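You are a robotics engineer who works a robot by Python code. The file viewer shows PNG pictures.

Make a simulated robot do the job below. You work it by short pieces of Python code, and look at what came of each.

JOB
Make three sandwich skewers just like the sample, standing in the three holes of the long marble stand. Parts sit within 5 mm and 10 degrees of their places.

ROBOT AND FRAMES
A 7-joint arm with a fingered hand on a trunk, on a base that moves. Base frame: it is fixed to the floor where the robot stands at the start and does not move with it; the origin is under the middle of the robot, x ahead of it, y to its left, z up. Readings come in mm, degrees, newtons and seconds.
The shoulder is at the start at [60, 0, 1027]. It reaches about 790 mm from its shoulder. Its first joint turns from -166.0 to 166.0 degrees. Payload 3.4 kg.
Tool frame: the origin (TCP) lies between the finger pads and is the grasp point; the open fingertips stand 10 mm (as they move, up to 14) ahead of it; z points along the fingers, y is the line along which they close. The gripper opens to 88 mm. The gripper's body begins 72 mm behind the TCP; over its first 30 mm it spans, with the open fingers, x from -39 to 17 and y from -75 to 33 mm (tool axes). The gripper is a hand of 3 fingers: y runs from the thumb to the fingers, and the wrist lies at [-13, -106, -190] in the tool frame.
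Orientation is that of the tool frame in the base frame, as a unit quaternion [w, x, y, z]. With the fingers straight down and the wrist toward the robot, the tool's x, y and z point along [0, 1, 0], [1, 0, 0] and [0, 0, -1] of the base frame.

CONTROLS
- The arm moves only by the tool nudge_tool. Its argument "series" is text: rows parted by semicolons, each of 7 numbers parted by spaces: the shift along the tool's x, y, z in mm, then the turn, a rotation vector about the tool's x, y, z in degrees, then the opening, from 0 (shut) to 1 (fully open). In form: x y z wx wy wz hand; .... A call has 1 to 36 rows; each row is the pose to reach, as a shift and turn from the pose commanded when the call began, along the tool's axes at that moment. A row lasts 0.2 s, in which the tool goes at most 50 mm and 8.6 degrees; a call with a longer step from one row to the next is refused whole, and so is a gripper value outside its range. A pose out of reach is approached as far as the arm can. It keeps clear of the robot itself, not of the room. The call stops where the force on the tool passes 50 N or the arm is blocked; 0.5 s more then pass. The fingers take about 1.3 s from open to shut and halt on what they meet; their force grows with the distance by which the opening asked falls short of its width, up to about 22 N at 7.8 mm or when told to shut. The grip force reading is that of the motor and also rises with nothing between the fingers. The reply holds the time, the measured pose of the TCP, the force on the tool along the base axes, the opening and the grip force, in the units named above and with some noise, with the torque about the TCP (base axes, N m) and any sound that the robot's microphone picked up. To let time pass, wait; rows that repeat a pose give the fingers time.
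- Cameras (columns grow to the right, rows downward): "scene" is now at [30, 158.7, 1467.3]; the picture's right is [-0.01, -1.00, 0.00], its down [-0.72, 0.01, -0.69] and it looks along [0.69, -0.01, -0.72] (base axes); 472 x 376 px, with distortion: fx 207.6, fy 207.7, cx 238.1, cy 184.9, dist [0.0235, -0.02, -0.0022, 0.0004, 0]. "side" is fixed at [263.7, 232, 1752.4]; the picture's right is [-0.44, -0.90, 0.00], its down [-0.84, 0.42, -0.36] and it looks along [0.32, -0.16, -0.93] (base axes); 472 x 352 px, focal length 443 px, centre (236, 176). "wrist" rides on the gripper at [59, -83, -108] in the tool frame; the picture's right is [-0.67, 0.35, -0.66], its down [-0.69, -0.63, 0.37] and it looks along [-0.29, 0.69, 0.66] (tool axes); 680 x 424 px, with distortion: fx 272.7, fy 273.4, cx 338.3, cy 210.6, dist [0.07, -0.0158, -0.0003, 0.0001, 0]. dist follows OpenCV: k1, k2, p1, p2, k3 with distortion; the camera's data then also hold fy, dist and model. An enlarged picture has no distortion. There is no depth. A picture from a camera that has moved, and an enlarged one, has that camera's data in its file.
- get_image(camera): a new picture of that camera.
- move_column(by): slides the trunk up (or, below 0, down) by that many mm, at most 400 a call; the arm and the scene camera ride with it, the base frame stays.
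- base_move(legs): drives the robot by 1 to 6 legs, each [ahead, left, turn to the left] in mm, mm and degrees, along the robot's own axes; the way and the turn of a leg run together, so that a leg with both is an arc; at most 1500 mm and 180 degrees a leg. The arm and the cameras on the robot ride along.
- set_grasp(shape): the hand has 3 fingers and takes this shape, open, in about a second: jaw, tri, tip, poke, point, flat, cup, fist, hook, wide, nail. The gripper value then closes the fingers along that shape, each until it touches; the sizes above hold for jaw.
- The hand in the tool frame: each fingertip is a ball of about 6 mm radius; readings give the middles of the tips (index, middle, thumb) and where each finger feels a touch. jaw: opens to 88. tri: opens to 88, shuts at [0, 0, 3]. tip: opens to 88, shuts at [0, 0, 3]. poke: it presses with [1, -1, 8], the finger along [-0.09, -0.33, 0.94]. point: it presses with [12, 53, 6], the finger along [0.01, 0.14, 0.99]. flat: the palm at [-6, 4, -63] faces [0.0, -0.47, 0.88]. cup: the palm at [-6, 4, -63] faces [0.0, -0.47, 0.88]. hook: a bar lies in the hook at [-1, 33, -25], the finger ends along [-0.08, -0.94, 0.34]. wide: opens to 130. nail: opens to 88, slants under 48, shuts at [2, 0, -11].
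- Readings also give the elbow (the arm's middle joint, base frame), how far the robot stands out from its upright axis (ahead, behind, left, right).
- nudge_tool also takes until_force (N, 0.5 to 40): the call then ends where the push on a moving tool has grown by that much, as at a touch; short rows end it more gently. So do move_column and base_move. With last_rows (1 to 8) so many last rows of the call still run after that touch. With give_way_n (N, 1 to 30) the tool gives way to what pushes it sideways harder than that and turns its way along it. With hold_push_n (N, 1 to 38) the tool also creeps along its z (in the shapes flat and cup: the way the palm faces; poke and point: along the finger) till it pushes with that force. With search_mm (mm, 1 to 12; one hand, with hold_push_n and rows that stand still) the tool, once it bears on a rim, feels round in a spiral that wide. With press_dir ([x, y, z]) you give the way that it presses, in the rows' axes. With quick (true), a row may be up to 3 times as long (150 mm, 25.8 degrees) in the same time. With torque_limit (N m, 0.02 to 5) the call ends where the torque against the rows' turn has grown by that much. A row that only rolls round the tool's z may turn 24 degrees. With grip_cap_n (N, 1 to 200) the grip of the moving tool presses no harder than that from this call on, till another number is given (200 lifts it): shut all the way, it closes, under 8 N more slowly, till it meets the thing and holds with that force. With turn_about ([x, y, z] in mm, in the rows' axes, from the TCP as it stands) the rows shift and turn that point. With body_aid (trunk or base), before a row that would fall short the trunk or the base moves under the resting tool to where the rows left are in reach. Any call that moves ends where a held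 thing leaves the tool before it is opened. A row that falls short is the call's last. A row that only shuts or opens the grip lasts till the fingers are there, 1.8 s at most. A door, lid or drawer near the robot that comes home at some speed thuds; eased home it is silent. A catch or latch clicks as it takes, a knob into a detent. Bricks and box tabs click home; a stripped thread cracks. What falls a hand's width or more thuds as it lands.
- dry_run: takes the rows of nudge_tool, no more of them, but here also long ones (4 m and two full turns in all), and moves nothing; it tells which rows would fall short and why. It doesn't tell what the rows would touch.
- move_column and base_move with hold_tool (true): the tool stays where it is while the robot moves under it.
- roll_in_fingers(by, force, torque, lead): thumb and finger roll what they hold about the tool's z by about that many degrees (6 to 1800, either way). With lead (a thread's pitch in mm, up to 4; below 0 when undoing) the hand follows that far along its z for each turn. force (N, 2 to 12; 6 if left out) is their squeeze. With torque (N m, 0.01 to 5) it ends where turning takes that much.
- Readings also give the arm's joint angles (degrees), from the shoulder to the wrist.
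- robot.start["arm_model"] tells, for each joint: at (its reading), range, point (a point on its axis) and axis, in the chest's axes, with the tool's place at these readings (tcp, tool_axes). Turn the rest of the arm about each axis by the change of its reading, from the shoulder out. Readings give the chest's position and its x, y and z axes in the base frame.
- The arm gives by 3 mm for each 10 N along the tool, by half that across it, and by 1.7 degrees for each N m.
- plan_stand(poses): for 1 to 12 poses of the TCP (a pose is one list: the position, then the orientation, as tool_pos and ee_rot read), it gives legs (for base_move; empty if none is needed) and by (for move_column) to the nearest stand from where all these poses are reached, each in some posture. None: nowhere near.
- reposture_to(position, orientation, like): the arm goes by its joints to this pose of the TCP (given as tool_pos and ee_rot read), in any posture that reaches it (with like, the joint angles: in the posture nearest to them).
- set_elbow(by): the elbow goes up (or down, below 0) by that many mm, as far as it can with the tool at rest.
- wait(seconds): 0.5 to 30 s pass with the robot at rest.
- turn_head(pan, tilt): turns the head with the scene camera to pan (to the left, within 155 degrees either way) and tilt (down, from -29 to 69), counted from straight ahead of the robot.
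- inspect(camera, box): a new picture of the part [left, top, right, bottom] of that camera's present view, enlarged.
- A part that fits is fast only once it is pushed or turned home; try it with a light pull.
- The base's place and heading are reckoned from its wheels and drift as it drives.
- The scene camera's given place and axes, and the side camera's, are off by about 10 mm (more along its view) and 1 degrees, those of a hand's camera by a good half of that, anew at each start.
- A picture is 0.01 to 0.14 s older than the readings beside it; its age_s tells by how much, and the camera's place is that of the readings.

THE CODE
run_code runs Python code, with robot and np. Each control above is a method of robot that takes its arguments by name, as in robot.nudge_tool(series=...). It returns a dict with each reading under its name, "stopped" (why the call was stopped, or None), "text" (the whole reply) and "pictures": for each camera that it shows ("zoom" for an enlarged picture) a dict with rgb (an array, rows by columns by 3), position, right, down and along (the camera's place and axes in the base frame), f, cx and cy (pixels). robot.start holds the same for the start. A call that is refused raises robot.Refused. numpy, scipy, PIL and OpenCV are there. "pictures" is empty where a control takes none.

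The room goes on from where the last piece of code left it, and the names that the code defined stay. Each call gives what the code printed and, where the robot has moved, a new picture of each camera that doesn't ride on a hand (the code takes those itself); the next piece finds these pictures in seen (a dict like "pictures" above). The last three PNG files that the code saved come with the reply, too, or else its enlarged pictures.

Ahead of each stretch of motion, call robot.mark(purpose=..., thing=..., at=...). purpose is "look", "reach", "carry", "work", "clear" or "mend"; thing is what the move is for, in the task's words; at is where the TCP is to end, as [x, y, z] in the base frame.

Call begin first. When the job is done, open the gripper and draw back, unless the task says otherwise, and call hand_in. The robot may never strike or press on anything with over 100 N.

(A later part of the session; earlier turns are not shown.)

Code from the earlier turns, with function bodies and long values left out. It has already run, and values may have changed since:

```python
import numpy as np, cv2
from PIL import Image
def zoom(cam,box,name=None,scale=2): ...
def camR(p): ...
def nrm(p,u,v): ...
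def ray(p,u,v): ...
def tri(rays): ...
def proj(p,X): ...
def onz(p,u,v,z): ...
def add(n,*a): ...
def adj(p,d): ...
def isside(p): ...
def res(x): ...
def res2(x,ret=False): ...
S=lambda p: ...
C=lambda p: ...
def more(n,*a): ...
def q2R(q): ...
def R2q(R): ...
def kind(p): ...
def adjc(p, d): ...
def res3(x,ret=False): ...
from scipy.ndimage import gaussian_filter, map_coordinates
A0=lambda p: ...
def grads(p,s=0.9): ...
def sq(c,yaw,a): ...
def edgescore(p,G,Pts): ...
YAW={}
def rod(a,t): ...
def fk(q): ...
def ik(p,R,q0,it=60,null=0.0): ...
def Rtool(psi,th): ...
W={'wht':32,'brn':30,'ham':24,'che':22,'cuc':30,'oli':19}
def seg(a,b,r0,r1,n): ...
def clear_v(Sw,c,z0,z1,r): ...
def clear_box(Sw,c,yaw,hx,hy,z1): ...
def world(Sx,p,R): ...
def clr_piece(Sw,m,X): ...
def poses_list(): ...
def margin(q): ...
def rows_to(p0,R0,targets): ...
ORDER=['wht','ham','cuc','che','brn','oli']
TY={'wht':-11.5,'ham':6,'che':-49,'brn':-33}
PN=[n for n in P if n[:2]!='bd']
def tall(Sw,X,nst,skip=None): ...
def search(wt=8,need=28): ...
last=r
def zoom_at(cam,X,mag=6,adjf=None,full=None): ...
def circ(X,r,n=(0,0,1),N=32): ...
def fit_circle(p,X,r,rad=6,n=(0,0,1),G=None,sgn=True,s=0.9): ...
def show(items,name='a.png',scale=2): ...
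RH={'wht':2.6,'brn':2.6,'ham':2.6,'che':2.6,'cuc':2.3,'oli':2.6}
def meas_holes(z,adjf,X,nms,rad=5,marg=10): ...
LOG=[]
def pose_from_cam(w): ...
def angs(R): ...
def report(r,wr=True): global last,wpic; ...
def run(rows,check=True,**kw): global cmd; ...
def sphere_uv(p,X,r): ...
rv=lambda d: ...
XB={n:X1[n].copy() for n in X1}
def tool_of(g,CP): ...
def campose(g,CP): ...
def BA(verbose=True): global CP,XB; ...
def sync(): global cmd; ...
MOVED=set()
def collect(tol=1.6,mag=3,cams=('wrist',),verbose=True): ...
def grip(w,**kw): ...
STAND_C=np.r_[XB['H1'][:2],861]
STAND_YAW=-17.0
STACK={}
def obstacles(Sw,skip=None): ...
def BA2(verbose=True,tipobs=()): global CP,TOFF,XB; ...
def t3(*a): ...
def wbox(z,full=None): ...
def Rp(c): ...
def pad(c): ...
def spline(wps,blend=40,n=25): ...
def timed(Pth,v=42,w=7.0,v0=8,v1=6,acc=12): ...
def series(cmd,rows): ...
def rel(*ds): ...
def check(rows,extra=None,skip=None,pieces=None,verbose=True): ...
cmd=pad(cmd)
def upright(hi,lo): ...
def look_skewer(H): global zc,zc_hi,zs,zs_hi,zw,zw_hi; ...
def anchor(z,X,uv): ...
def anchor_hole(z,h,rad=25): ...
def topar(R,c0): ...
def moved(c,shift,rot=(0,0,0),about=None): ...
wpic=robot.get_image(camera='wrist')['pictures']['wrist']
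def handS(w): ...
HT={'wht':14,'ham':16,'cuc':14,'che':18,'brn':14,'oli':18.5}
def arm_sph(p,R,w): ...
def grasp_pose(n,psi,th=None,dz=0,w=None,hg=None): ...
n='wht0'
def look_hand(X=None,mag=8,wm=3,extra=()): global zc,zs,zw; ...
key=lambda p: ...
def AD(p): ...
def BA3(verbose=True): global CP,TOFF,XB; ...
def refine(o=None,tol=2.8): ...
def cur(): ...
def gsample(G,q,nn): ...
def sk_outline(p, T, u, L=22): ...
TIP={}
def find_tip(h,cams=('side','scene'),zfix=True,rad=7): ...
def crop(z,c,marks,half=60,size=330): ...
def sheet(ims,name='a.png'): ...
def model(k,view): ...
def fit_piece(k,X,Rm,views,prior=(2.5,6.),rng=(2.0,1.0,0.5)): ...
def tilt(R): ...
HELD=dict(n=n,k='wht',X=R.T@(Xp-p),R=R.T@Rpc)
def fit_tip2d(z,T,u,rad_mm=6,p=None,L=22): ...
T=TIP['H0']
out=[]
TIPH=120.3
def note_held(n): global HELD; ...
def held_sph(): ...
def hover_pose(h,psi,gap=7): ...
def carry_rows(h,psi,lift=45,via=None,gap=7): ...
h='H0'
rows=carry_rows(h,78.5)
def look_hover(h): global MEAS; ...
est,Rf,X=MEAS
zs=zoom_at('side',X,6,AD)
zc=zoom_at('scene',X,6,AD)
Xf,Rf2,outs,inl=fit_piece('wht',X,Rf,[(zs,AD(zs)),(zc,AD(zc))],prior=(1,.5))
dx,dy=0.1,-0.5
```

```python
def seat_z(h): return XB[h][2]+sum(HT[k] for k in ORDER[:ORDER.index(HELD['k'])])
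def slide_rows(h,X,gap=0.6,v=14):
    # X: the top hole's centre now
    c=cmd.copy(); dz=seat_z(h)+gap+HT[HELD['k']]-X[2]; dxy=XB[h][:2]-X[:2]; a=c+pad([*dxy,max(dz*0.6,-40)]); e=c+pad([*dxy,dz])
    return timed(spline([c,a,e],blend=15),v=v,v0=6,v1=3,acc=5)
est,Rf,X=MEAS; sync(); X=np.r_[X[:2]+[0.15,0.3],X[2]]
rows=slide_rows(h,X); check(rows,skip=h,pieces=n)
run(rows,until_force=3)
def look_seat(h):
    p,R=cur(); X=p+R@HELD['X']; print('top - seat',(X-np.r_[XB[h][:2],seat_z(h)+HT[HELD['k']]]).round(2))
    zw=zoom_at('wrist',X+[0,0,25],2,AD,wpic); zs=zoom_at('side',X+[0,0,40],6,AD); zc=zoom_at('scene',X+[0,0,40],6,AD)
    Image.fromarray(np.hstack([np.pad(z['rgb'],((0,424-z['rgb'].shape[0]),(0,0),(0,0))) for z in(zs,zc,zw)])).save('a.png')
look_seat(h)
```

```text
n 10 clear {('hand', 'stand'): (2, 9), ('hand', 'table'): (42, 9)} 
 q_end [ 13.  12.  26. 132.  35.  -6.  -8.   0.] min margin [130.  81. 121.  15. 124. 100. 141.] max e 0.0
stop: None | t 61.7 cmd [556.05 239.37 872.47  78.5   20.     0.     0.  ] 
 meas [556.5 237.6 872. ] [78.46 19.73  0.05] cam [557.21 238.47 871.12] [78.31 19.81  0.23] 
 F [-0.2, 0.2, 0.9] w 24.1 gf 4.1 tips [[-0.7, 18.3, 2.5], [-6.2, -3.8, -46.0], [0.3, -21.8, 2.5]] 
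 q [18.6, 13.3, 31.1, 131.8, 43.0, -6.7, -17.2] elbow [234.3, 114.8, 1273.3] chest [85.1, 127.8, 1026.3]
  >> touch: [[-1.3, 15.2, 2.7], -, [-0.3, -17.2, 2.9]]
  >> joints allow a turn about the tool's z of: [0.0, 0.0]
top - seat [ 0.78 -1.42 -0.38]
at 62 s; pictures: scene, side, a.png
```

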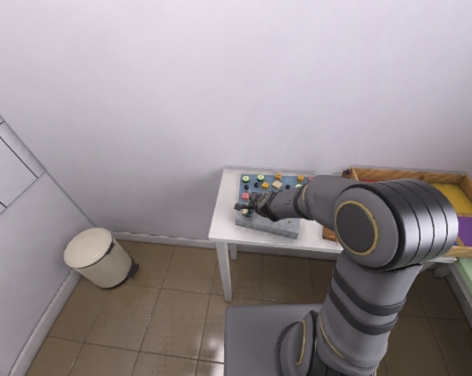

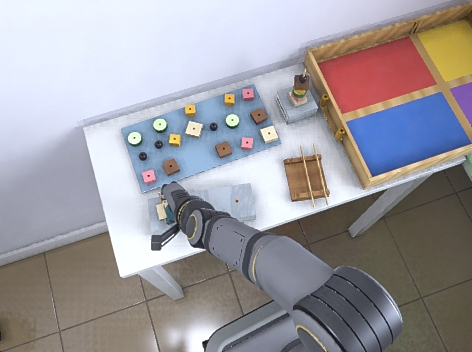

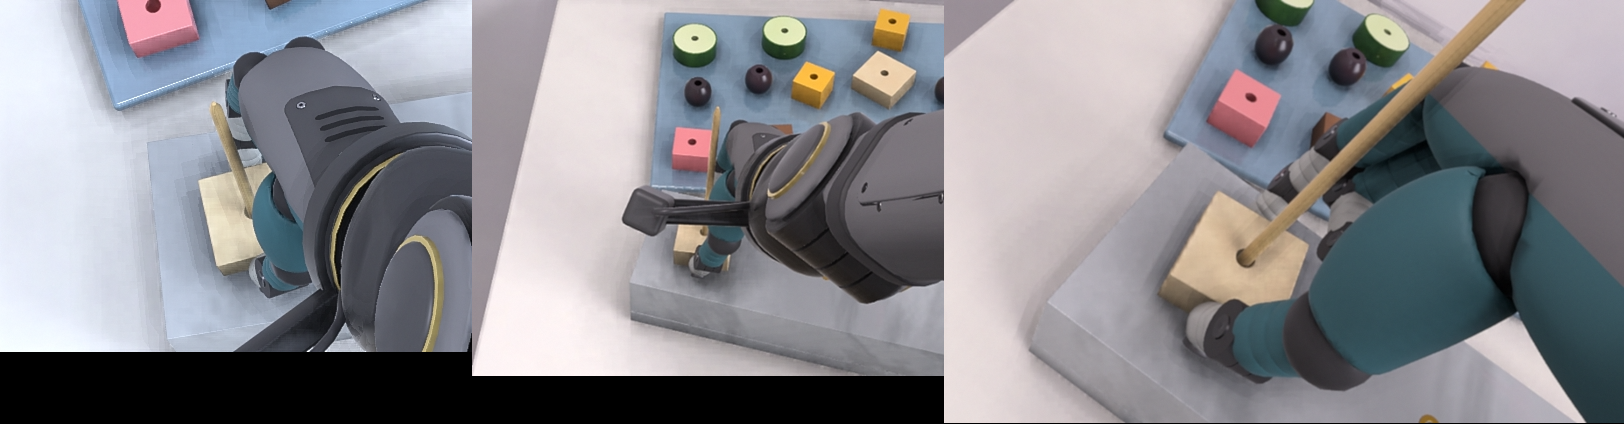

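```python
def clear_start(back=30,up=14,extra=12):
    c=cmd.copy(); c[5]=W[HELD['k']]+extra; a=c.copy(); ps=np.radians(c[3]); a[:3]+=[-back*np.cos(ps),-back*np.sin(ps),up]; return c,a
STACK['H0']=XB['H0'][2]+14
sync(); n2='ham0'
for ps in(YAW[n2],YAW[n2]+180):
    e=grasp_pose(n2,ps,dz=24,w=W['ham']+8); c,a=clear_start(28,22)
    rows=timed(spline([c,a,[635,205,945,78+(ps-78)*0.45,20,38],[e[0]+8,e[1],925,ps+(78-ps)*.08,20,33],e],blend=[20,50,30]),v=36,w=7.5)
    rows=np.vstack([c,rows]); check(rows,pieces=n2); print(robot.dry_run(series=series(cmd,rows))['text'])
```

```text
n 17 clear {('hand', 'stand'): (1, 0), ('hand', 'table'): (32, 16), ('hand', 'H0'): (-6, 0), ('hand', 'pieces'): (19, 16)} 
 q_end [-67.  85. -85.  72.  44.  74. 107.   0.] min margin [ 82.  33.  59.  14. 117.  41.  65.] max e 0.0
every row is in reach
fingertips at the last pose, as now bent (base frame): [[650.0, 225.0, 859.0], [631.0, 250.0, 903.0], [657.0, 264.0, 859.0]]
n 18 clear {('hand', 'stand'): (1, 0), ('hand', 'table'): (32, 17), ('hand', 'H0'): (-6, 0), ('hand', 'pieces'): (19, 17)} 
 q_end [ 12.  78.  47.  29.  -6.  88. -69.   0.] min margin [114.  40.  93.  14. 122.  27. 103.] max e 0.0
every row is in reach
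fingertips at the last pose, as now bent (base frame): [[657.0, 262.0, 859.0], [676.0, 237.0, 903.0], [650.0, 223.0, 860.0]]
at 62 s; pictures: scene, side
```

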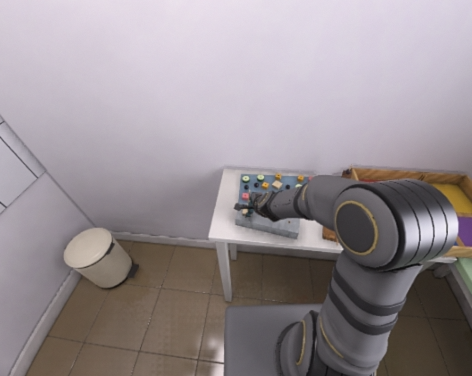

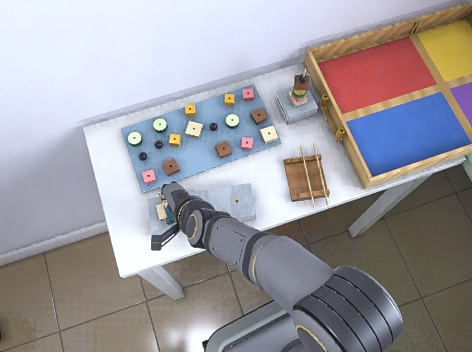

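```python
def obstacles(Sw,skip=None):
    c={'sample':min(clear_v(Sw,XB['sa_tip'],0,982,4),clear_v(Sw,XB['sa_oli'],0,957,11),clear_v(Sw,XB['sa_oli'],0,938,22),clear_box(Sw,np.array([668,-135.]),-6.4,36,36,861)),
       'stand':clear_box(Sw,STAND_C,STAND_YAW,35,112,860.3),'table':clear_box(Sw,np.array([612,-30.]),-6.4,182,410,821),'rack':clear_box(Sw,np.array([502,-69.]),-18,76,43,842),
       'tray':clear_box(Sw,np.array([570,-440.]),-7,180,255,885),'wall':((np.array([845,330])-Sw[:,:2])@np.array([0.991,-0.134])-Sw[:,3]).min()}
    for h,top in STACK.items():
        c[h]=clear_v(Sw,XB[h],0,982,2 if h==skip else 6)
        if h!=skip and top>862: c[h]=min(c[h],clear_v(Sw,XB[h],0,min(top,937),22),clear_v(Sw,XB[h],0,top,12))
    return c
def check(rows,extra=None,skip=None,pieces=None,verbose=True,nskip=99,lim=30):
    q=np.array(last['joint angles'],float); ch=np.array(last['chest position']); worst={}; qs=[]; prev=cmd
    for i,r in enumerate(rows):
        for t in(0.5,1):
            x=prev+(r-prev)*t; R=Rp(x); q,e=ik(x[:3]-ch,R,q,it=12); pts=fk(q)[2]+ch
            Hs=handS(x[5] if r[5]>0 and prev[5]>0 else max(r[5],(W[HELD['k']] if last['shape']=='tip' else 0)))
            if last['shape']=='nail': Hs[:20,2]-=13*np.clip(1+(Hs[:20,2]-3)/60,0,1)
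            Sw=world(Hs,x[:3],R); Fa=np.array(seg(pts[5],pts[3],40,55,9)); sk=skip if (i<nskip if nskip>0 else i>=len(rows)+nskip) else None
            for tag,S_ in(('hand',Sw),('arm',Fa),('held',None if extra is None else world(extra,x[:3],R))):
                if S_ is None: continue
                c=obstacles(S_,sk)
                if sk is not None and sk in c: c[sk+'own']=c.pop(sk)
                if pieces is not None: c['pieces']=min([clr_piece(S_,m,XB) for m in PN if m not in MOVED and m!=pieces]+[999])
                for k,v in c.items():
                    if v<worst.get((tag,k),(999,))[0]: worst[tag,k]=(round(v),i)
        qs.append(np.r_[q,e]); prev=r
    if verbose: print('n',len(rows),'clear',{a+':'+b:v for (a,b),v in worst.items() if v[0]<lim and b!='table'},'| q_end',np.round(qs[-1]),'margin',np.min([margin(a[:7]) for a in qs]).round(),'max e',np.max(qs,0)[7].round(1))
    return worst
ps=YAW[n2]; e=grasp_pose(n2,ps,dz=24,w=W['ham']+8); c,a=clear_start(28,22)
rows=timed(spline([c,a,[635,205,945,78+(ps-78)*0.45,20,38],[e[0]+8,e[1],925,ps+(78-ps)*.08,20,33],e],blend=[20,50,30]),v=36,w=7.5)
wst=check(rows,pieces=n2,skip='H0',nskip=3)
robot.mark(purpose='clear',thing='white bread',at=[float(v) for v in a[:3]])
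grip(c[5])
robot.mark(purpose='reach',thing='ham',at=[float(v) for v in grasp_pose(n2,ps)[:3]])
assert wst['hand','H0'][0]>8
run(rows); n=n2; psi=ps; refine(); look_hand(extra=[XB[n]])
```

```text
n 16 clear {'hand:stand': (5, 0), 'hand:H0own': (16, 2), 'hand:pieces': (19, 15), 'hand:H0': (7, 4)} | q_end [-67.  85. -85.  72.  44.  74. 107.   0.] margin 14.0 max e 0.0
stop: None | t 63.1 cmd [556.98 238.24 871.49  78.5   20.    44.     0.  ] 
 meas [556.5 237.8 871.9] [78.46 19.73  0.05] cam [557.23 238.71 871.02] [78.3  19.84  0.23] 
 F [0.8, -0.3, 0.9] w 44.4 gf 0.1 tips [[-0.8, 28.4, 3.6], [-7.7, -3.4, -39.3], [-1.0, -29.0, 4.0]] 
 q [18.6, 13.4, 31.2, 131.8, 42.9, -6.8, -17.1] elbow [234.3, 114.8, 1273.3] chest [85.0, 127.8, 1026.3]
  >> mean force: [0.17, -0.14, 0.08]
  >> joints allow a turn about the tool's z of: [0.0, 0.0]
Traceback (most recent call last):
  File "code57", line 33, in <module>
    assert wst['hand','H0'][0]>8
           ^^^^^^^^^^^^^^^^^^^^^
AssertionError
at 63 s; pictures: scene, side
```

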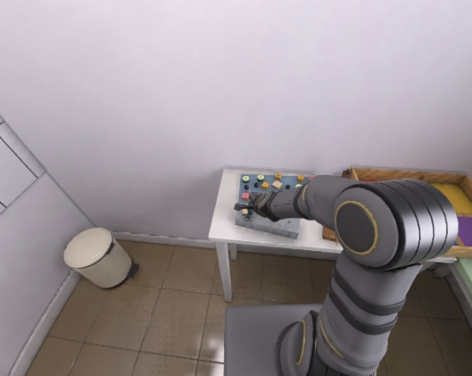

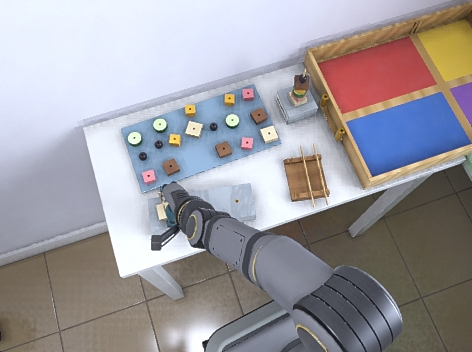

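```python
sync(); c,a=clear_start(46,40)
rows=timed(spline([c,a,[635,200,945,78+(ps-78)*0.45,20,38],[e[0]+8,e[1],925,ps+(78-ps)*.08,20,33],e],blend=[22,50,30]),v=36,w=7.5)
wst=check(rows,pieces=n2,skip='H0',nskip=3)
assert wst['hand','H0'][0]>12
run(rows); n=n2; psi=ps; refine(); look_hand(extra=[XB[n]])
```

```text
n 17 clear {'hand:stand': (5, 0), 'hand:H0own': (16, 0), 'hand:pieces': (19, 16), 'hand:H0': (15, 6)} | q_end [-47.  54. -32.  72. -17.  67. 138.   0.] margin 14.0 max e 0.0
stop: None | t 67.7 cmd [653.11 242.79 862.1   -8.41  20.    32.     0.  ] 
 meas [652.8 242.6 862.4] [-8.21 19.89  0.31] cam [651.71 243.95 862.66] [-8.28 20.    0.09] 
 F [-0.8, 0.1, 0.1] w 32.1 gf 0.0 tips [[2.0, 21.6, 4.1], [-7.7, -3.4, -39.3], [0.1, -23.2, 1.5]] 
 q [-45.0, 53.3, -28.5, 71.5, -19.8, 67.6, 139.4] elbow [319.7, 275.4, 1159.6] chest [85.2, 127.6, 1026.9]
  >> joints allow a turn about the tool's z of: [60.0, -70.0]
refine 17 landmarks [ 0.37 -0.45 -0.15  0.08 -0.04  0.06] rms 0.33
at 68 s; pictures: scene, side, a.png
```

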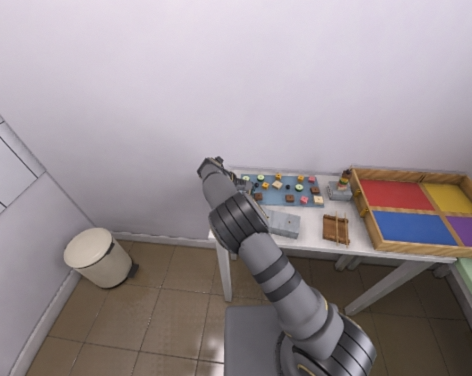

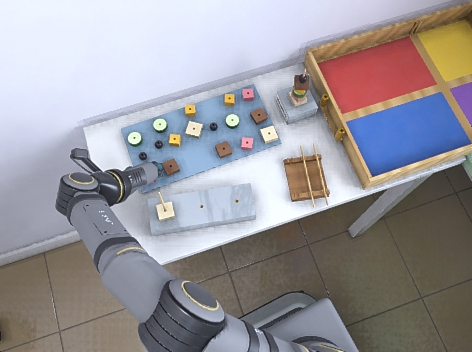

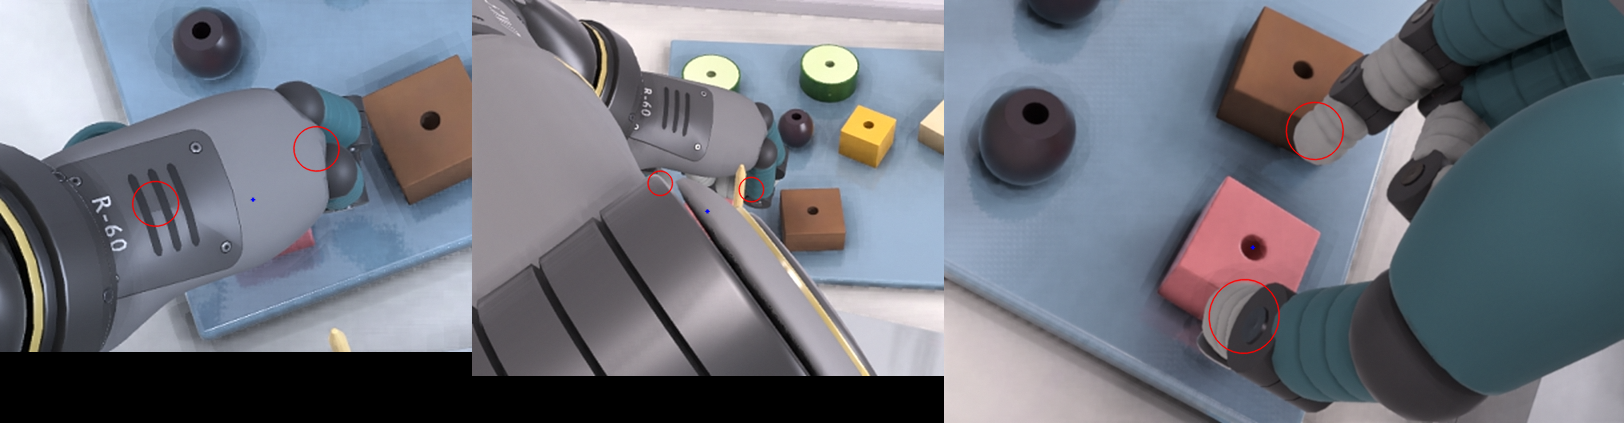

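```python
PINT=np.array([0,-1.0,3.])
def pick(n,psi,cap=4,th=None,shift=(0,0),hg=None):
    sync(); e=grasp_pose(n,psi,th=th,w=cmd[5],hg=hg); e[:2]+=shift; d=e-cmd; print('descend',d[:5])
    rows=[cmd+d*np.array([a,a,b,a,a,a,a]) for a,b in((.5,.15),(.9,.45),(1,.75),(1,.93),(1,1),(1,1))]; c=rows[-1].copy(); c[5]=0
    run(np.array(rows+[c]),grip_cap_n=cap); MOVED.add(n); refine(); im=note_held(n); sync(); return im
def find_tip(h,cams=('side','scene'),rad=9):
    T=XB[h]+[0,0,TIPH]; base=XB[h]-[0,0,13]; zz={c:zoom_at(c,T,6,AD,wpic if c=='wrist' else None) for c in cams}; each={}; res={}
    for c,z in zz.items():
        t=T.copy()
        for it in range(2):
            u=(t-base)/np.linalg.norm(t-base); res[c]=fit_tip2d(z,t,u,6 if it==0 else 1.2); t=onz(AD(z),*res[c][0],T[2])
        each[c]=t
    agree=len(cams)>1 and np.linalg.norm(each[cams[0]]-each[cams[1]])<1.3
    TIP[h]=each[cams[0]]*.65+each[cams[1]]*.35 if agree else each[cams[0]]
    print('tip',h,TIP[h]-XB[h],'agree',agree,{c:((each[c]-XB[h])[:2].round(2).tolist(),round(float(res[c][1]),1)) for c in cams})
    return [crop(zz[c],res[c][0],[res[c][2]],35) for c in cams]
im=pick(n,psi); ims=find_tip('H0'); sheet([im]+ims)
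```

```text
descend [  0.46  -1.48 -24.28   0.     0.  ]
stop: None | t 70.2 cmd [652.96 241.8  838.1   -8.41  20.     0.     0.  ] 
 meas [651.8 242.1 838.4] [-7.95 19.98  0.23] cam [653.58 243.12 837.48] [-8.33 19.96  0.02] 
 F [0.1, 0.6, -0.5] w 18.4 gf 4.2 tips [[0.1, 15.3, 3.5], [-7.1, -3.0, -43.6], [0.6, -18.1, 2.8]] 
 q [-44.6, 56.1, -28.2, 71.5, -19.4, 65.2, 140.8] elbow [322.0, 279.5, 1147.6] chest [85.2, 127.6, 1026.9]
  >> mean force: [0.04, 0.08, -0.13]
  >> touch: [[0.3, 11.7, 4.0], -, [0.8, -13.2, 3.0]]
  >> joints allow a turn about the tool's z of: [60.0, -360.0]
refine 16 landmarks [-0.97 -1.02  0.6   0.05 -0.06  0.15] rms 0.39
held [ 2.03 -1.8  -3.55] moved by [-0.15  0.93] score 5.9
tip H0 [  1.34  -5.01 120.3 ] agree True {'side': ([1.38, -5.09], 4.3), 'scene': ([1.25, -4.88], 4.7)}
at 70 s; pictures: scene, side, a.png
```

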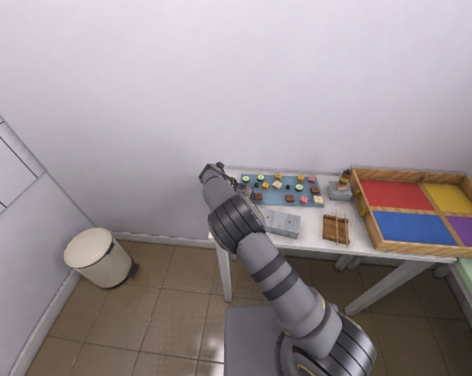

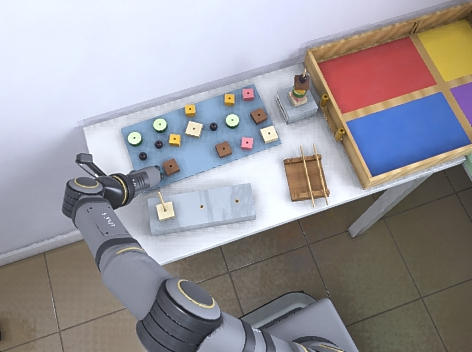

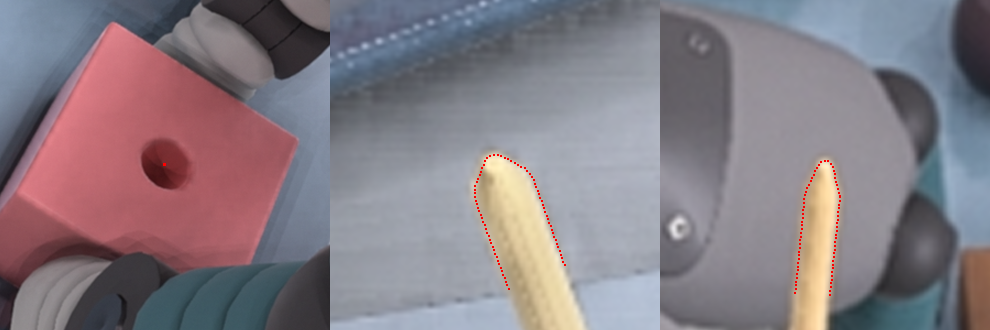

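```python
def carry(h,psi,via=None,lift=45,minc=4):
    rows=carry_rows(h,psi,lift=lift,via=via); w_=check(rows,held_sph(),pieces=HELD['n'],skip=h,nskip=-3)
    bad={k:v for k,v in w_.items() if v[0]<(10 if k[0]!='held' else 7) and k[1] in('H0','H1','H2','sample','wall','stand','tray')}
    assert not bad,bad
    robot.mark(purpose='carry',thing=NAME[HELD['k']],at=[float(XB[h][0]),float(XB[h][1]),float(seat_z(h)+12)])
    run(rows); look_hover(h)
NAME={'wht':'white bread','ham':'ham','cuc':'cucumber','che':'cheese','brn':'brown bread','oli':'olive'}
def look_hover(h):
    global MEAS
    refine(); p,R=cur(); k=HELD['k']; X=p+R@HELD['X']; Rm=R@HELD['R']
    zw=zoom_at('wrist',X,3.3,AD,wpic); zs=zoom_at('side',X,6,AD); zc=zoom_at('scene',X,6,AD)
    c,sc=fit_circle(AD(zw),X,RH[k],30,n=Rm[:,2]); Xw=onz(AD(zw),*c,X[2])
    Xf,Rf,outs,inl=fit_piece(k,Xw,Rm,[(zw,AD(zw))],prior=(0.7,5))
    Xg,Rg,outs2,inl2=fit_piece(k,Xw,Rf,[(zs,AD(zs)),(zc,AD(zc))],prior=(1.5,.5)); Xg=onz(AD(zs),*proj(AD(zs),Xg)[0],X[2])
    Bw=Xw-Rf[:,2]*HT[k]; Bg=Xg-Rf[:,2]*HT[k]
    print('bottom hole - tip: wrist',(Bw-TIP[h]).round(2),round(sc,1),'fixed',(Bg-TIP[h]).round(2),round(inl2,2),'| top pred',(X-TIP[h]).round(2),'tilt',tilt(Rf),'inl',round(inl,2))
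    pxs=lambda z:z['f']/((X-z['position'])@z['along']); sh=lambda z:(proj(AD(z),TIP[h]+np.outer(np.arange(0,70,2.),(XB[h]-[0,0,13]-TIP[h])/133)),(0,0,255))
    sheet([crop(zw,c,[outs[0],(c,(0,255,0)),sh(zw)],36*pxs(zw),400)]+[crop(z,proj(AD(z),X)[0],[o_,sh(z)],36*pxs(z),400) for z,o_ in zip((zs,zc),outs2)])
    MEAS=dict(Xw=Xw,Xg=Xg,Bw=Bw,Bg=Bg,R=Rf,inl=inl,inl2=inl2,sc=sc)
c=cmd
carry('H0',96,via=[[c[0],c[1],955,12,20,0],[606,238,1016,82,20,0]])
```

```text
n 21 clear {'hand:H0': (23, 17), 'hand:pieces': (10, 0), 'held:H0': (21, 17), 'held:pieces': (25, 0), 'hand:H0own': (14, 20), 'held:H0own': (5, 20)} | q_end [-24.  -2. -19. 120.  36.  29. -22.   0.] margin 27.0 max e 0.0
stop: None | t 74.9 cmd [558.33 235.8  999.5   96.    20.     0.     0.  ] 
 meas [ 559.2  234.7 1000. ] [95.94 19.73 -0.12] cam [558.06 235.73 999.44] [95.93 19.87 -0.3 ] 
 F [-0.7, 0.6, -0.2] w 18.5 gf 4.1 tips [[0.1, 15.3, 3.5], [-6.7, -2.4, -45.4], [0.6, -18.1, 2.8]] 
 q [-21.9, -1.6, -17.8, 119.1, 35.6, 29.2, -21.6] elbow [172.3, 126.8, 1288.6] chest [84.9, 127.2, 1026.9]
  >> touch: [[0.3, 10.8, 4.3], -, [-0.1, -12.9, 2.9]]
  >> joints allow a turn about the tool's z of: [0.0, -150.0]
refine 9 landmarks [ 0.85 -0.32  0.49 -0.03 -0.08 -0.01] rms 0.36
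bottom hole - tip: wrist [0.39 0.05 7.3 ] 8.3 fixed [0.42 0.32 7.3 ] 0.96 | top pred [ 0.68  0.09 23.3 ] tilt (array([0. , 0.5]), 96.2) inl 0.9
at 75 s; pictures: scene, side, a.png
```

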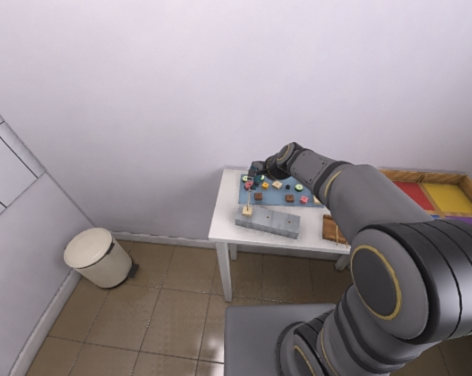

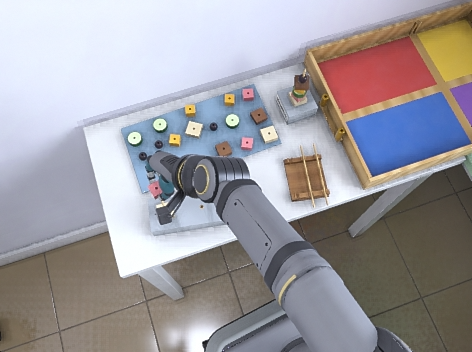

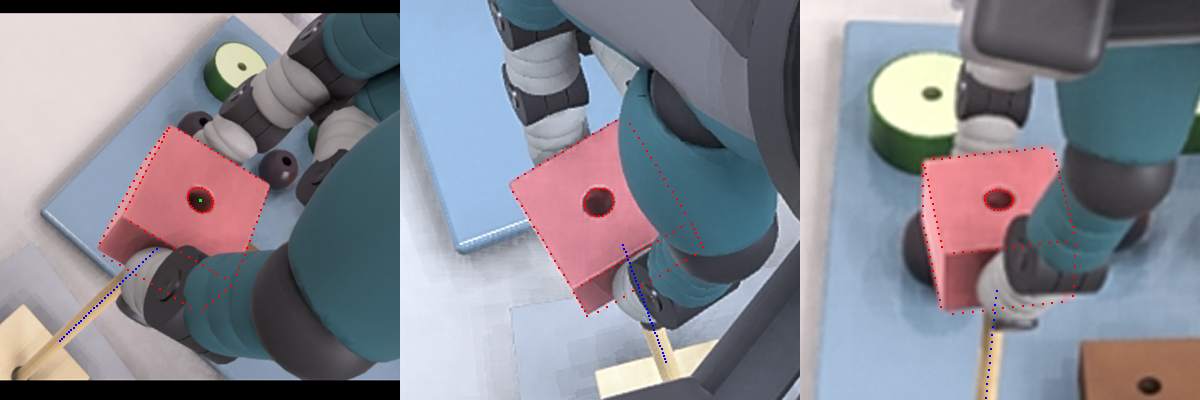

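```python
def thread(h,wg=0.5,gap=0.8,corr=None):
    sync(); B=MEAS['Bw']*(1-wg)+MEAS['Bg']*wg; d=(TIP[h]-B)[:2] if corr is None else np.array(corr); assert np.linalg.norm(d)<3.5,d
    g0=B[2]-TIP[h][2]; c=cmd.copy(); zs_=[.25,.6,1.0]; rows=[c+pad([*(d*a),-g0*b]) for a,b in((.7,.2),(1,.5),(1,.85))]+[c+pad([*d,-g0-2.5]),c+pad([*d,-g0-7])]
    s=rows[-1]; dz=seat_z(h)+gap-B[2]; dxy=XB[h][:2]-B[:2]; e=c+pad([*dxy,dz]); a=e.copy(); a[2]=s[2]+max((e[2]-s[2])*0.6,-40)
    rows=np.vstack([rows,timed(spline([s,a,e],blend=12),v=15,v0=12,v1=3,acc=4.5)])
    check(rows,skip=h,pieces=HELD['n']); run(rows); STACK[h]=seat_z(h)+HT[HELD['k']]; look_seat(h)
thread('H0')
def options(k,psis,th=None,extra=8):
    ch=np.array(last['chest position'])
    for n in PN:
        if n[:3]!=k or n in MOVED: continue
        out=[]
        for ps in psis:
            e=grasp_pose(n,ps,th=th,w=W[k]+extra); Sw,q,er=arm_sph(e[:3],Rp(e),e[5]); c=obstacles(Sw); pc=min([(round(clr_piece(Sw,m,XB)),m) for m in PN if m!=n and m not in MOVED]+[(99,'')])
            out.append('%d: pc %d %s tall %d wall %d%s'%(ps,*pc,min(v for a,v in c.items() if a in('sample','H0','H1','H2')),c['wall'],' REACH' if er>1 or q[3]<35 else ''))
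        print(n,' | '.join(out))
options('cuc',[50,70,90,110])
```

```text
n 15 clear {'hand:stand': (17, 14), 'hand:H0own': (7, 4)} | q_end [-17.  12. -13. 128.  85.  19. -72.   0.] margin 19.0 max e 0.0
stop: None | t 78.4 cmd [557.26 240.71 886.99  96.    20.     0.     0.  ] 
 meas [556.3 241.5 886.8] [95.94 19.73 -0.12] cam [556.48 239.69 888.06] [95.91 19.86 -0.29] 
 F [-0.5, 0.0, -0.2] w 19.5 gf 4.3 tips [[0.4, 14.8, 3.8], [-7.3, -2.2, -46.9], [0.6, -17.0, 1.6]] 
 q [-16.1, 12.3, -11.8, 127.1, 83.2, 18.7, -70.1] elbow [231.7, 145.2, 1274.1] chest [84.9, 127.2, 1026.9]
  >> touch: [[0.8, 12.1, 3.4], -, [0.1, -11.9, 2.0]]
  >> joints allow a turn about the tool's z of: [0.0, -200.0]
top - seat [-0.54  0.03  1.17]
cuc0 50: pc 10 oli0 tall 15 wall 35 | 70: pc 4 oli0 tall 33 wall 28 | 90: pc 5 oli0 tall 69 wall 25 | 110: pc 11 oli0 tall 82 wall 25
cuc1 50: pc 4 oli1 tall 42 wall 20 | 70: pc 7 oli1 tall 81 wall 13 | 90: pc 3 che0 tall 99 wall 10 | 110: pc 4 che0 tall 113 wall 10
cuc2 50: pc 7 che2 tall 70 wall 63 | 70: pc 5 che2 tall 70 wall 56 | 90: pc 7 che2 tall 44 wall 53 | 110: pc 14 che2 tall 19 wall 53
at 78 s; pictures: scene, side, a.png
```

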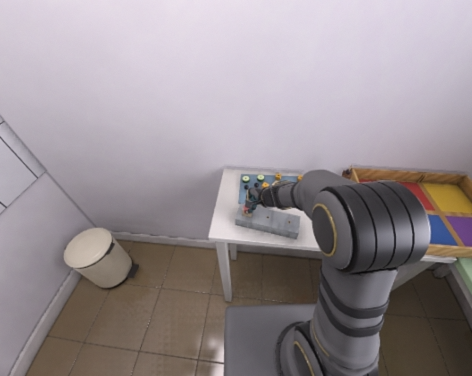

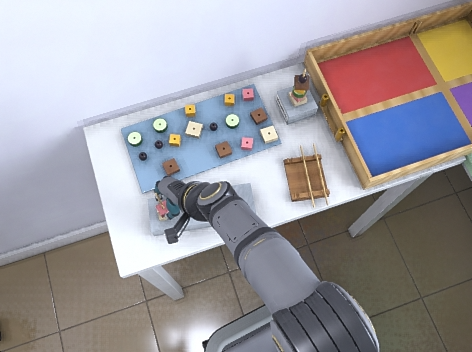

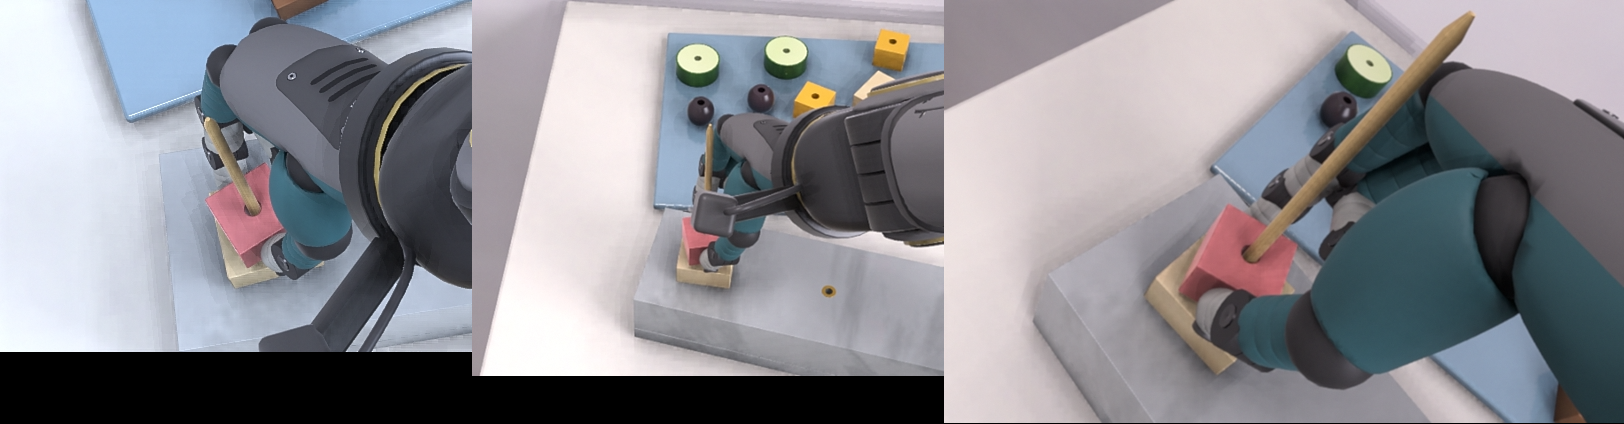

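```python
def reach_rows(n,psi,th=None,extra=8,via=None,back=46,up=35,zc=915,dz=24):
    e=grasp_pose(n,psi,th=th,dz=dz,w=W[n[:3]]+extra); c,a=clear_start(back,up); 
    if via is None:
        d=e[:2]-a[:2]; L=np.linalg.norm(d); b=e.copy(); b[:2]-=d/L*min(25,L*.3); b[2]=max(zc,e[2]+45,(a[2]+e[2])/2); b[3]=a[3]+(psi-a[3])*.9; via=[b]
    wps=[c,a]+[pad(v) for v in via]+[e]
    return c,a,timed(spline(wps,blend=[22]+[50]*(len(via)-1)+[35]),v=40,w=7.5)
def release_reach(h,n2,psi2,**kw):
    global n,psi
    sync(); c,a,rows=reach_rows(n2,psi2,**kw); w0=cmd[5]; cmd[5]=c[5]; w_=check(rows,pieces=n2,skip=h,nskip=3); cmd[5]=w0
    bad={k:v for k,v in w_.items() if v[0]<10 and k[1] in('H0','H1','H2','sample','tray')}; assert not bad,bad
    t=robot.dry_run(series=series(cmd,rows))['text']; assert t.startswith('every row'),t
    robot.mark(purpose='clear',thing=NAME[HELD['k']],at=[float(v) for v in a[:3]]); grip(c[5])
    robot.mark(purpose='reach',thing=NAME[n2[:3]],at=[float(v) for v in rows[-1][:3]-[0,0,24]])
    run(rows); n=n2; psi=psi2; refine(); look_hand(extra=[XB[n]])
def report(r,wr=True):
    global last,wpic
    last=r; wpic=robot.get_image(camera='wrist')['pictures']['wrist']; p,R=pose_from_cam(wpic); LOG.append((cmd.copy(),r,p,R))
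    print('stop:',r['stopped'],'t',r.get('time_s'),'pos',np.array(r['tool_pos']),'err',np.array(r['tool_pos'])-cmd[:3],angs(q2R(r['ee_rot'])).round(1),'F',r['wrist_force'],'w',r['width'],'gf',r['gripper_force'],'tips',r['fingertips'][0],r['fingertips'][2],'q',np.round(r['joint angles']),'elb z',r['elbow'][2])
    known_=('time_s','tool_pos','ee_rot','wrist_force','moment','width','gripper_force','shape','fingertips','joint angles','elbow','trunk travel','robot x','stands out','chest','head pan','joints allow','mean force')
    for l in r['text'].split('\n'):
        if not l.startswith(known_): print('  >>',l)
release_reach('H0','cuc0',106)
```

```text
n 11 clear {'hand:stand': (20, 0), 'hand:wall': (26, 10), 'hand:H0own': (14, 0), 'hand:pieces': (16, 10), 'hand:H0': (28, 3)} | q_end [-10.  57. -17.  60.  60.  43. -43.   0.] margin 20.0 max e 0.0
stop: None t 79.9 pos [556.4 241.7 886.9] err [-0.04  0.87 -0.46] [95.9 19.7 -0.1] F [-0.3, -0.1, -0.3] w 36.9 gf 0.0 tips [0.5, 24.0, 2.9] [-0.3, -24.0, 2.1] q [-16.  12. -12. 127.  83.  19. -70.] elb z 1274.1
stop: None t 82.6 pos [756.7 235.1 862.2] err [ 0.99 -0.14  0.32] [105.9  20.    0.2] F [0.9, 0.0, 0.3] w 37.9 gf 0.1 tips [-0.2, 25.1, 2.9] [0.0, -25.1, 2.3] q [-10.  58. -17.  59.  61.  43. -43.] elb z 1136.2
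refine 4 landmarks [ 0.19 -0.1   0.08  0.   -0.01  0.07] rms 0.49
at 83 s; pictures: scene, side, a.png
```

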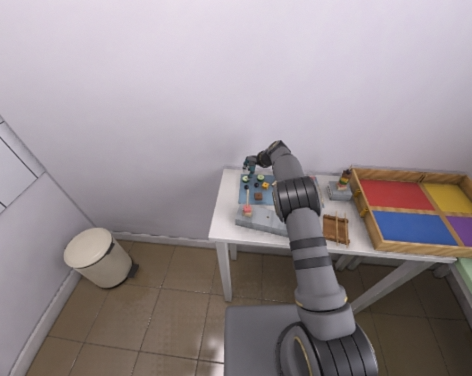

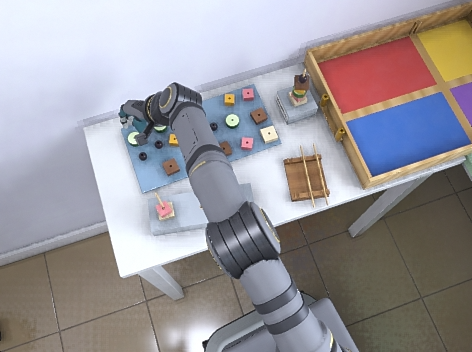

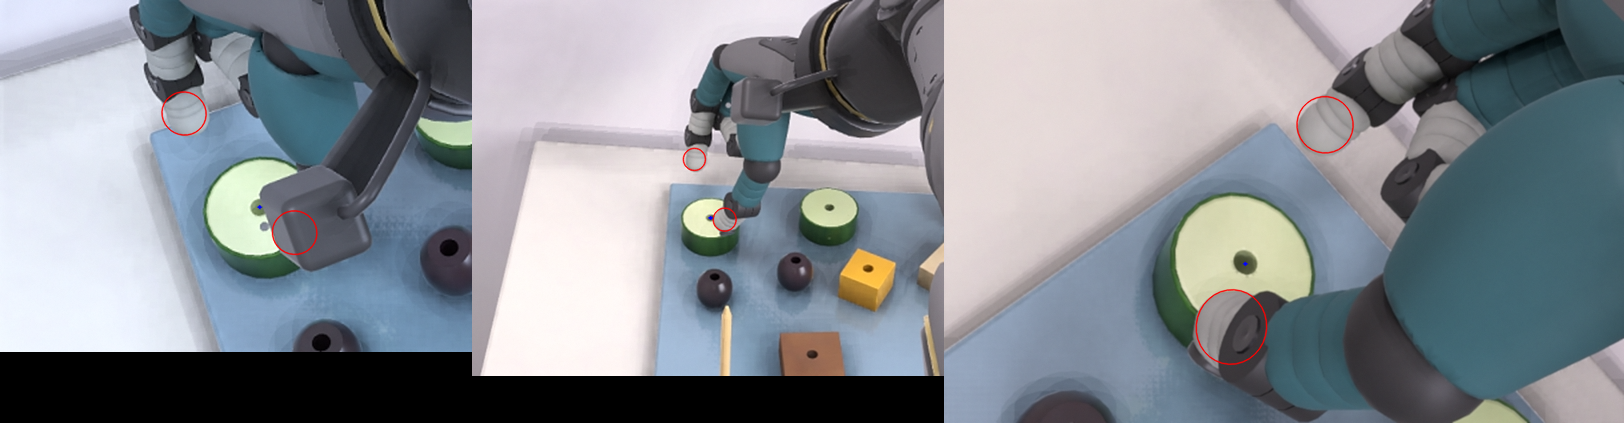

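```python
im=pick(n,psi,cap=3.5,hg=8.3); ims=find_tip('H0'); sheet([im]+ims,'b.png')
assert last['width']>15
carry('H0',96)
```

```text
descend [ -0.72  -0.98 -25.19   0.     0.  ]
stop: None t 85.8 pos [754.8 235.  835.6] err [-0.91 -0.24 -1.78] [105.9  20.1   0.3] F [0.6, 0.3, 0.5] w 27.0 gf 3.1 tips [0.7, 19.1, 3.6] [0.6, -20.6, 2.2] q [ -8.  60. -15.  60.  62.  41. -46.] elb z 1130.6
  >> touch: [[1.4, 14.4, 4.1], -, [-1.3, -16.4, 3.2]]
refine 3 landmarks [ 1.23  0.29 -0.28 -0.   -0.01  0.14] rms 0.44
held [ 2.96 -0.72 -2.75] moved by [0.36 0.94] score 5.3
tip H0 [  2.72   0.48 120.3 ] agree True {'side': ([2.68, 0.49], 4.3), 'scene': ([2.8, 0.44], 4.9)}
n 12 clear {'hand:wall': (26, 1), 'hand:H0': (21, 8), 'hand:pieces': (12, 0), 'held:H0': (24, 8), 'held:pieces': (24, 1), 'hand:H0own': (14, 11), 'held:H0own': (5, 11)} | q_end [-32.  -2. -26. 120.  35.  28. -20.   0.] margin 27.0 max e 0.0
stop: None t 89.2 pos [556.7 239.5 998. ] err [-2.06 -0.53  0.08] [96.3 20.2 -0.2] F [0.0, -0.4, -0.7] w 27.0 gf 2.9 tips [0.7, 19.1, 3.6] [0.6, -20.6, 2.2] q [-30.  -2. -26. 120.  36.  29. -22.] elb z 1284.4
  >> touch: [[0.6, 14.4, 4.5], -, [0.2, -15.1, 2.4]]
refine 7 landmarks [ 0.53  0.04 -0.26 -0.   -0.01  0.01] rms 0.16
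bottom hole - tip: wrist [-2.02 -1.07  7.03] 8.4 fixed [-2.3  -0.51  7.03] 0.89 | top pred [-2.1  -1.02 21.03] tilt (array([ 0.7, -0.6]), -9.3) inl 0.7
at 89 s; pictures: scene, side, b.png, a.png
```

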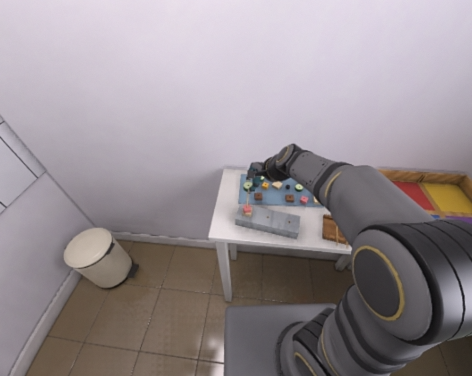

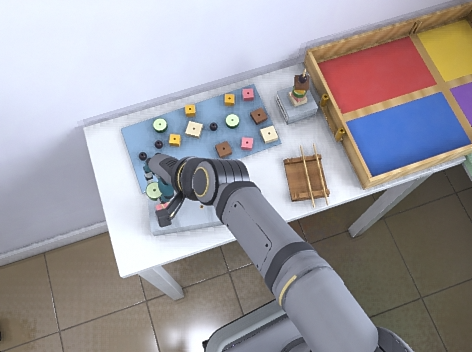

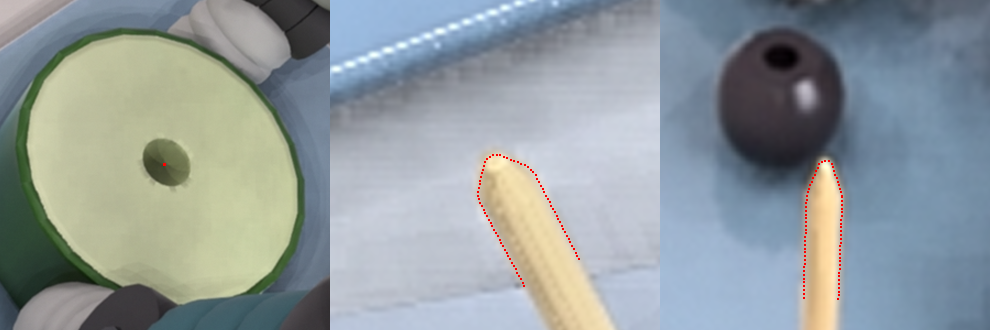

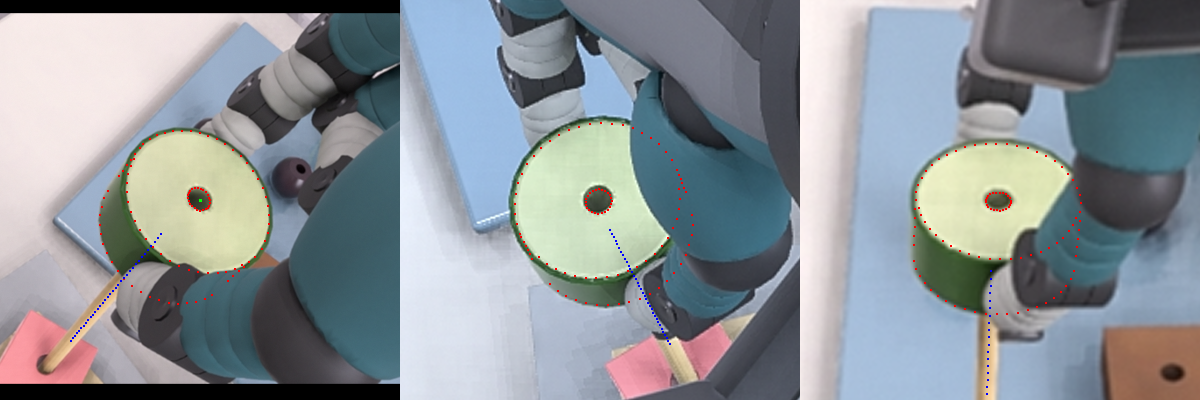

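```python
def approach(h,wg=0.5,to=2.2):
    sync(); B=MEAS['Bw']*(1-wg)+MEAS['Bg']*wg; d=(TIP[h]-B)[:2]; dz=min(0,to-(B[2]-TIP[h][2]))
    run(rel([*(d*.6),dz*.3],[*d,dz*.75],[*d,dz])); look_hover(h)
def off(h,wg=0.5): return np.linalg.norm((MEAS['Bw']*(1-wg)+MEAS['Bg']*wg-TIP[h])[:2])
def thread(h,wg=0.5,gap=0.8,corr=None):
    sync(); B=MEAS['Bw']*(1-wg)+MEAS['Bg']*wg; d=(TIP[h]-B)[:2] if corr is None else np.array(corr); assert np.linalg.norm(d)<2,d
    g0=B[2]-TIP[h][2]; c=cmd.copy(); rows=[c+pad([*(d*a),-g0*b]) for a,b in(((.7,.2),(1,.5),(1,.85)) if g0>4 else((.8,.25),(1,.8)))]+[c+pad([*d,-g0-2.5]),c+pad([*d,-g0-7])]
    s=rows[-1]; dz=seat_z(h)+gap-B[2]; dxy=XB[h][:2]-B[:2]; e=c+pad([*dxy,dz]); a=e.copy(); a[2]=s[2]+max((e[2]-s[2])*0.7,-40)
    rows=np.vstack([rows,timed(spline([s,a,e],blend=12),v=15,v0=12,v1=3,acc=4.5)])
    check(rows,skip=h,pieces=HELD['n']); run(rows); STACK[h]=seat_z(h)+HT[HELD['k']]; look_seat(h)
approach('H0'); print(off('H0'))
if off('H0')<1.2: thread('H0')
```

```text
stop: None t 90.2 pos [559.7 239.4 993.4] err [ 0.88 -0.42  0.28] [96.3 20.2 -0.2] F [0.3, 0.2, -0.4] w 27.1 gf 3.6 tips [0.0, 18.5, 3.7] [2.1, -20.8, 1.9] q [-30.  -1. -26. 120.  38.  28. -24.] elb z 1289.5
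  >> touch: [[1.0, 15.0, 4.2], -, [0.3, -15.3, 2.6]]
refine 6 landmarks [-0.42 -0.72  0.56 -0.01  0.   -0.03] rms 1.98
bottom hole - tip: wrist [0.94 0.54 3.3 ] 8.4 fixed [0.39 0.73 3.3 ] 0.87 | top pred [ 0.95  0.26 17.29] tilt (array([ 2.2, -0.5]), -8.9) inl 0.69
0.920037301301672
n 13 clear {'hand:H0own': (9, 3)} | q_end [-26.  10. -22. 127.  78.  20. -64.   0.] margin 20.0 max e 0.0
stop: None t 93.5 pos [556.9 238.  898.6] err [ 0.58 -1.2  -2.81] [96.4 20.1 -0.1] F [0.2, -0.1, 0.8] w 27.6 gf 3.0 tips [0.0, 18.5, 3.7] [1.4, -20.4, 1.7] q [-24.  11. -21. 127.  79.  21. -65.] elb z 1278.3
  >> touch: [[0.9, 14.7, 4.3], -, [0.4, -14.9, 2.0]]
top - seat [ 0.86 -0.75 -1.04]
at 93 s; pictures: scene, side, a.png
```

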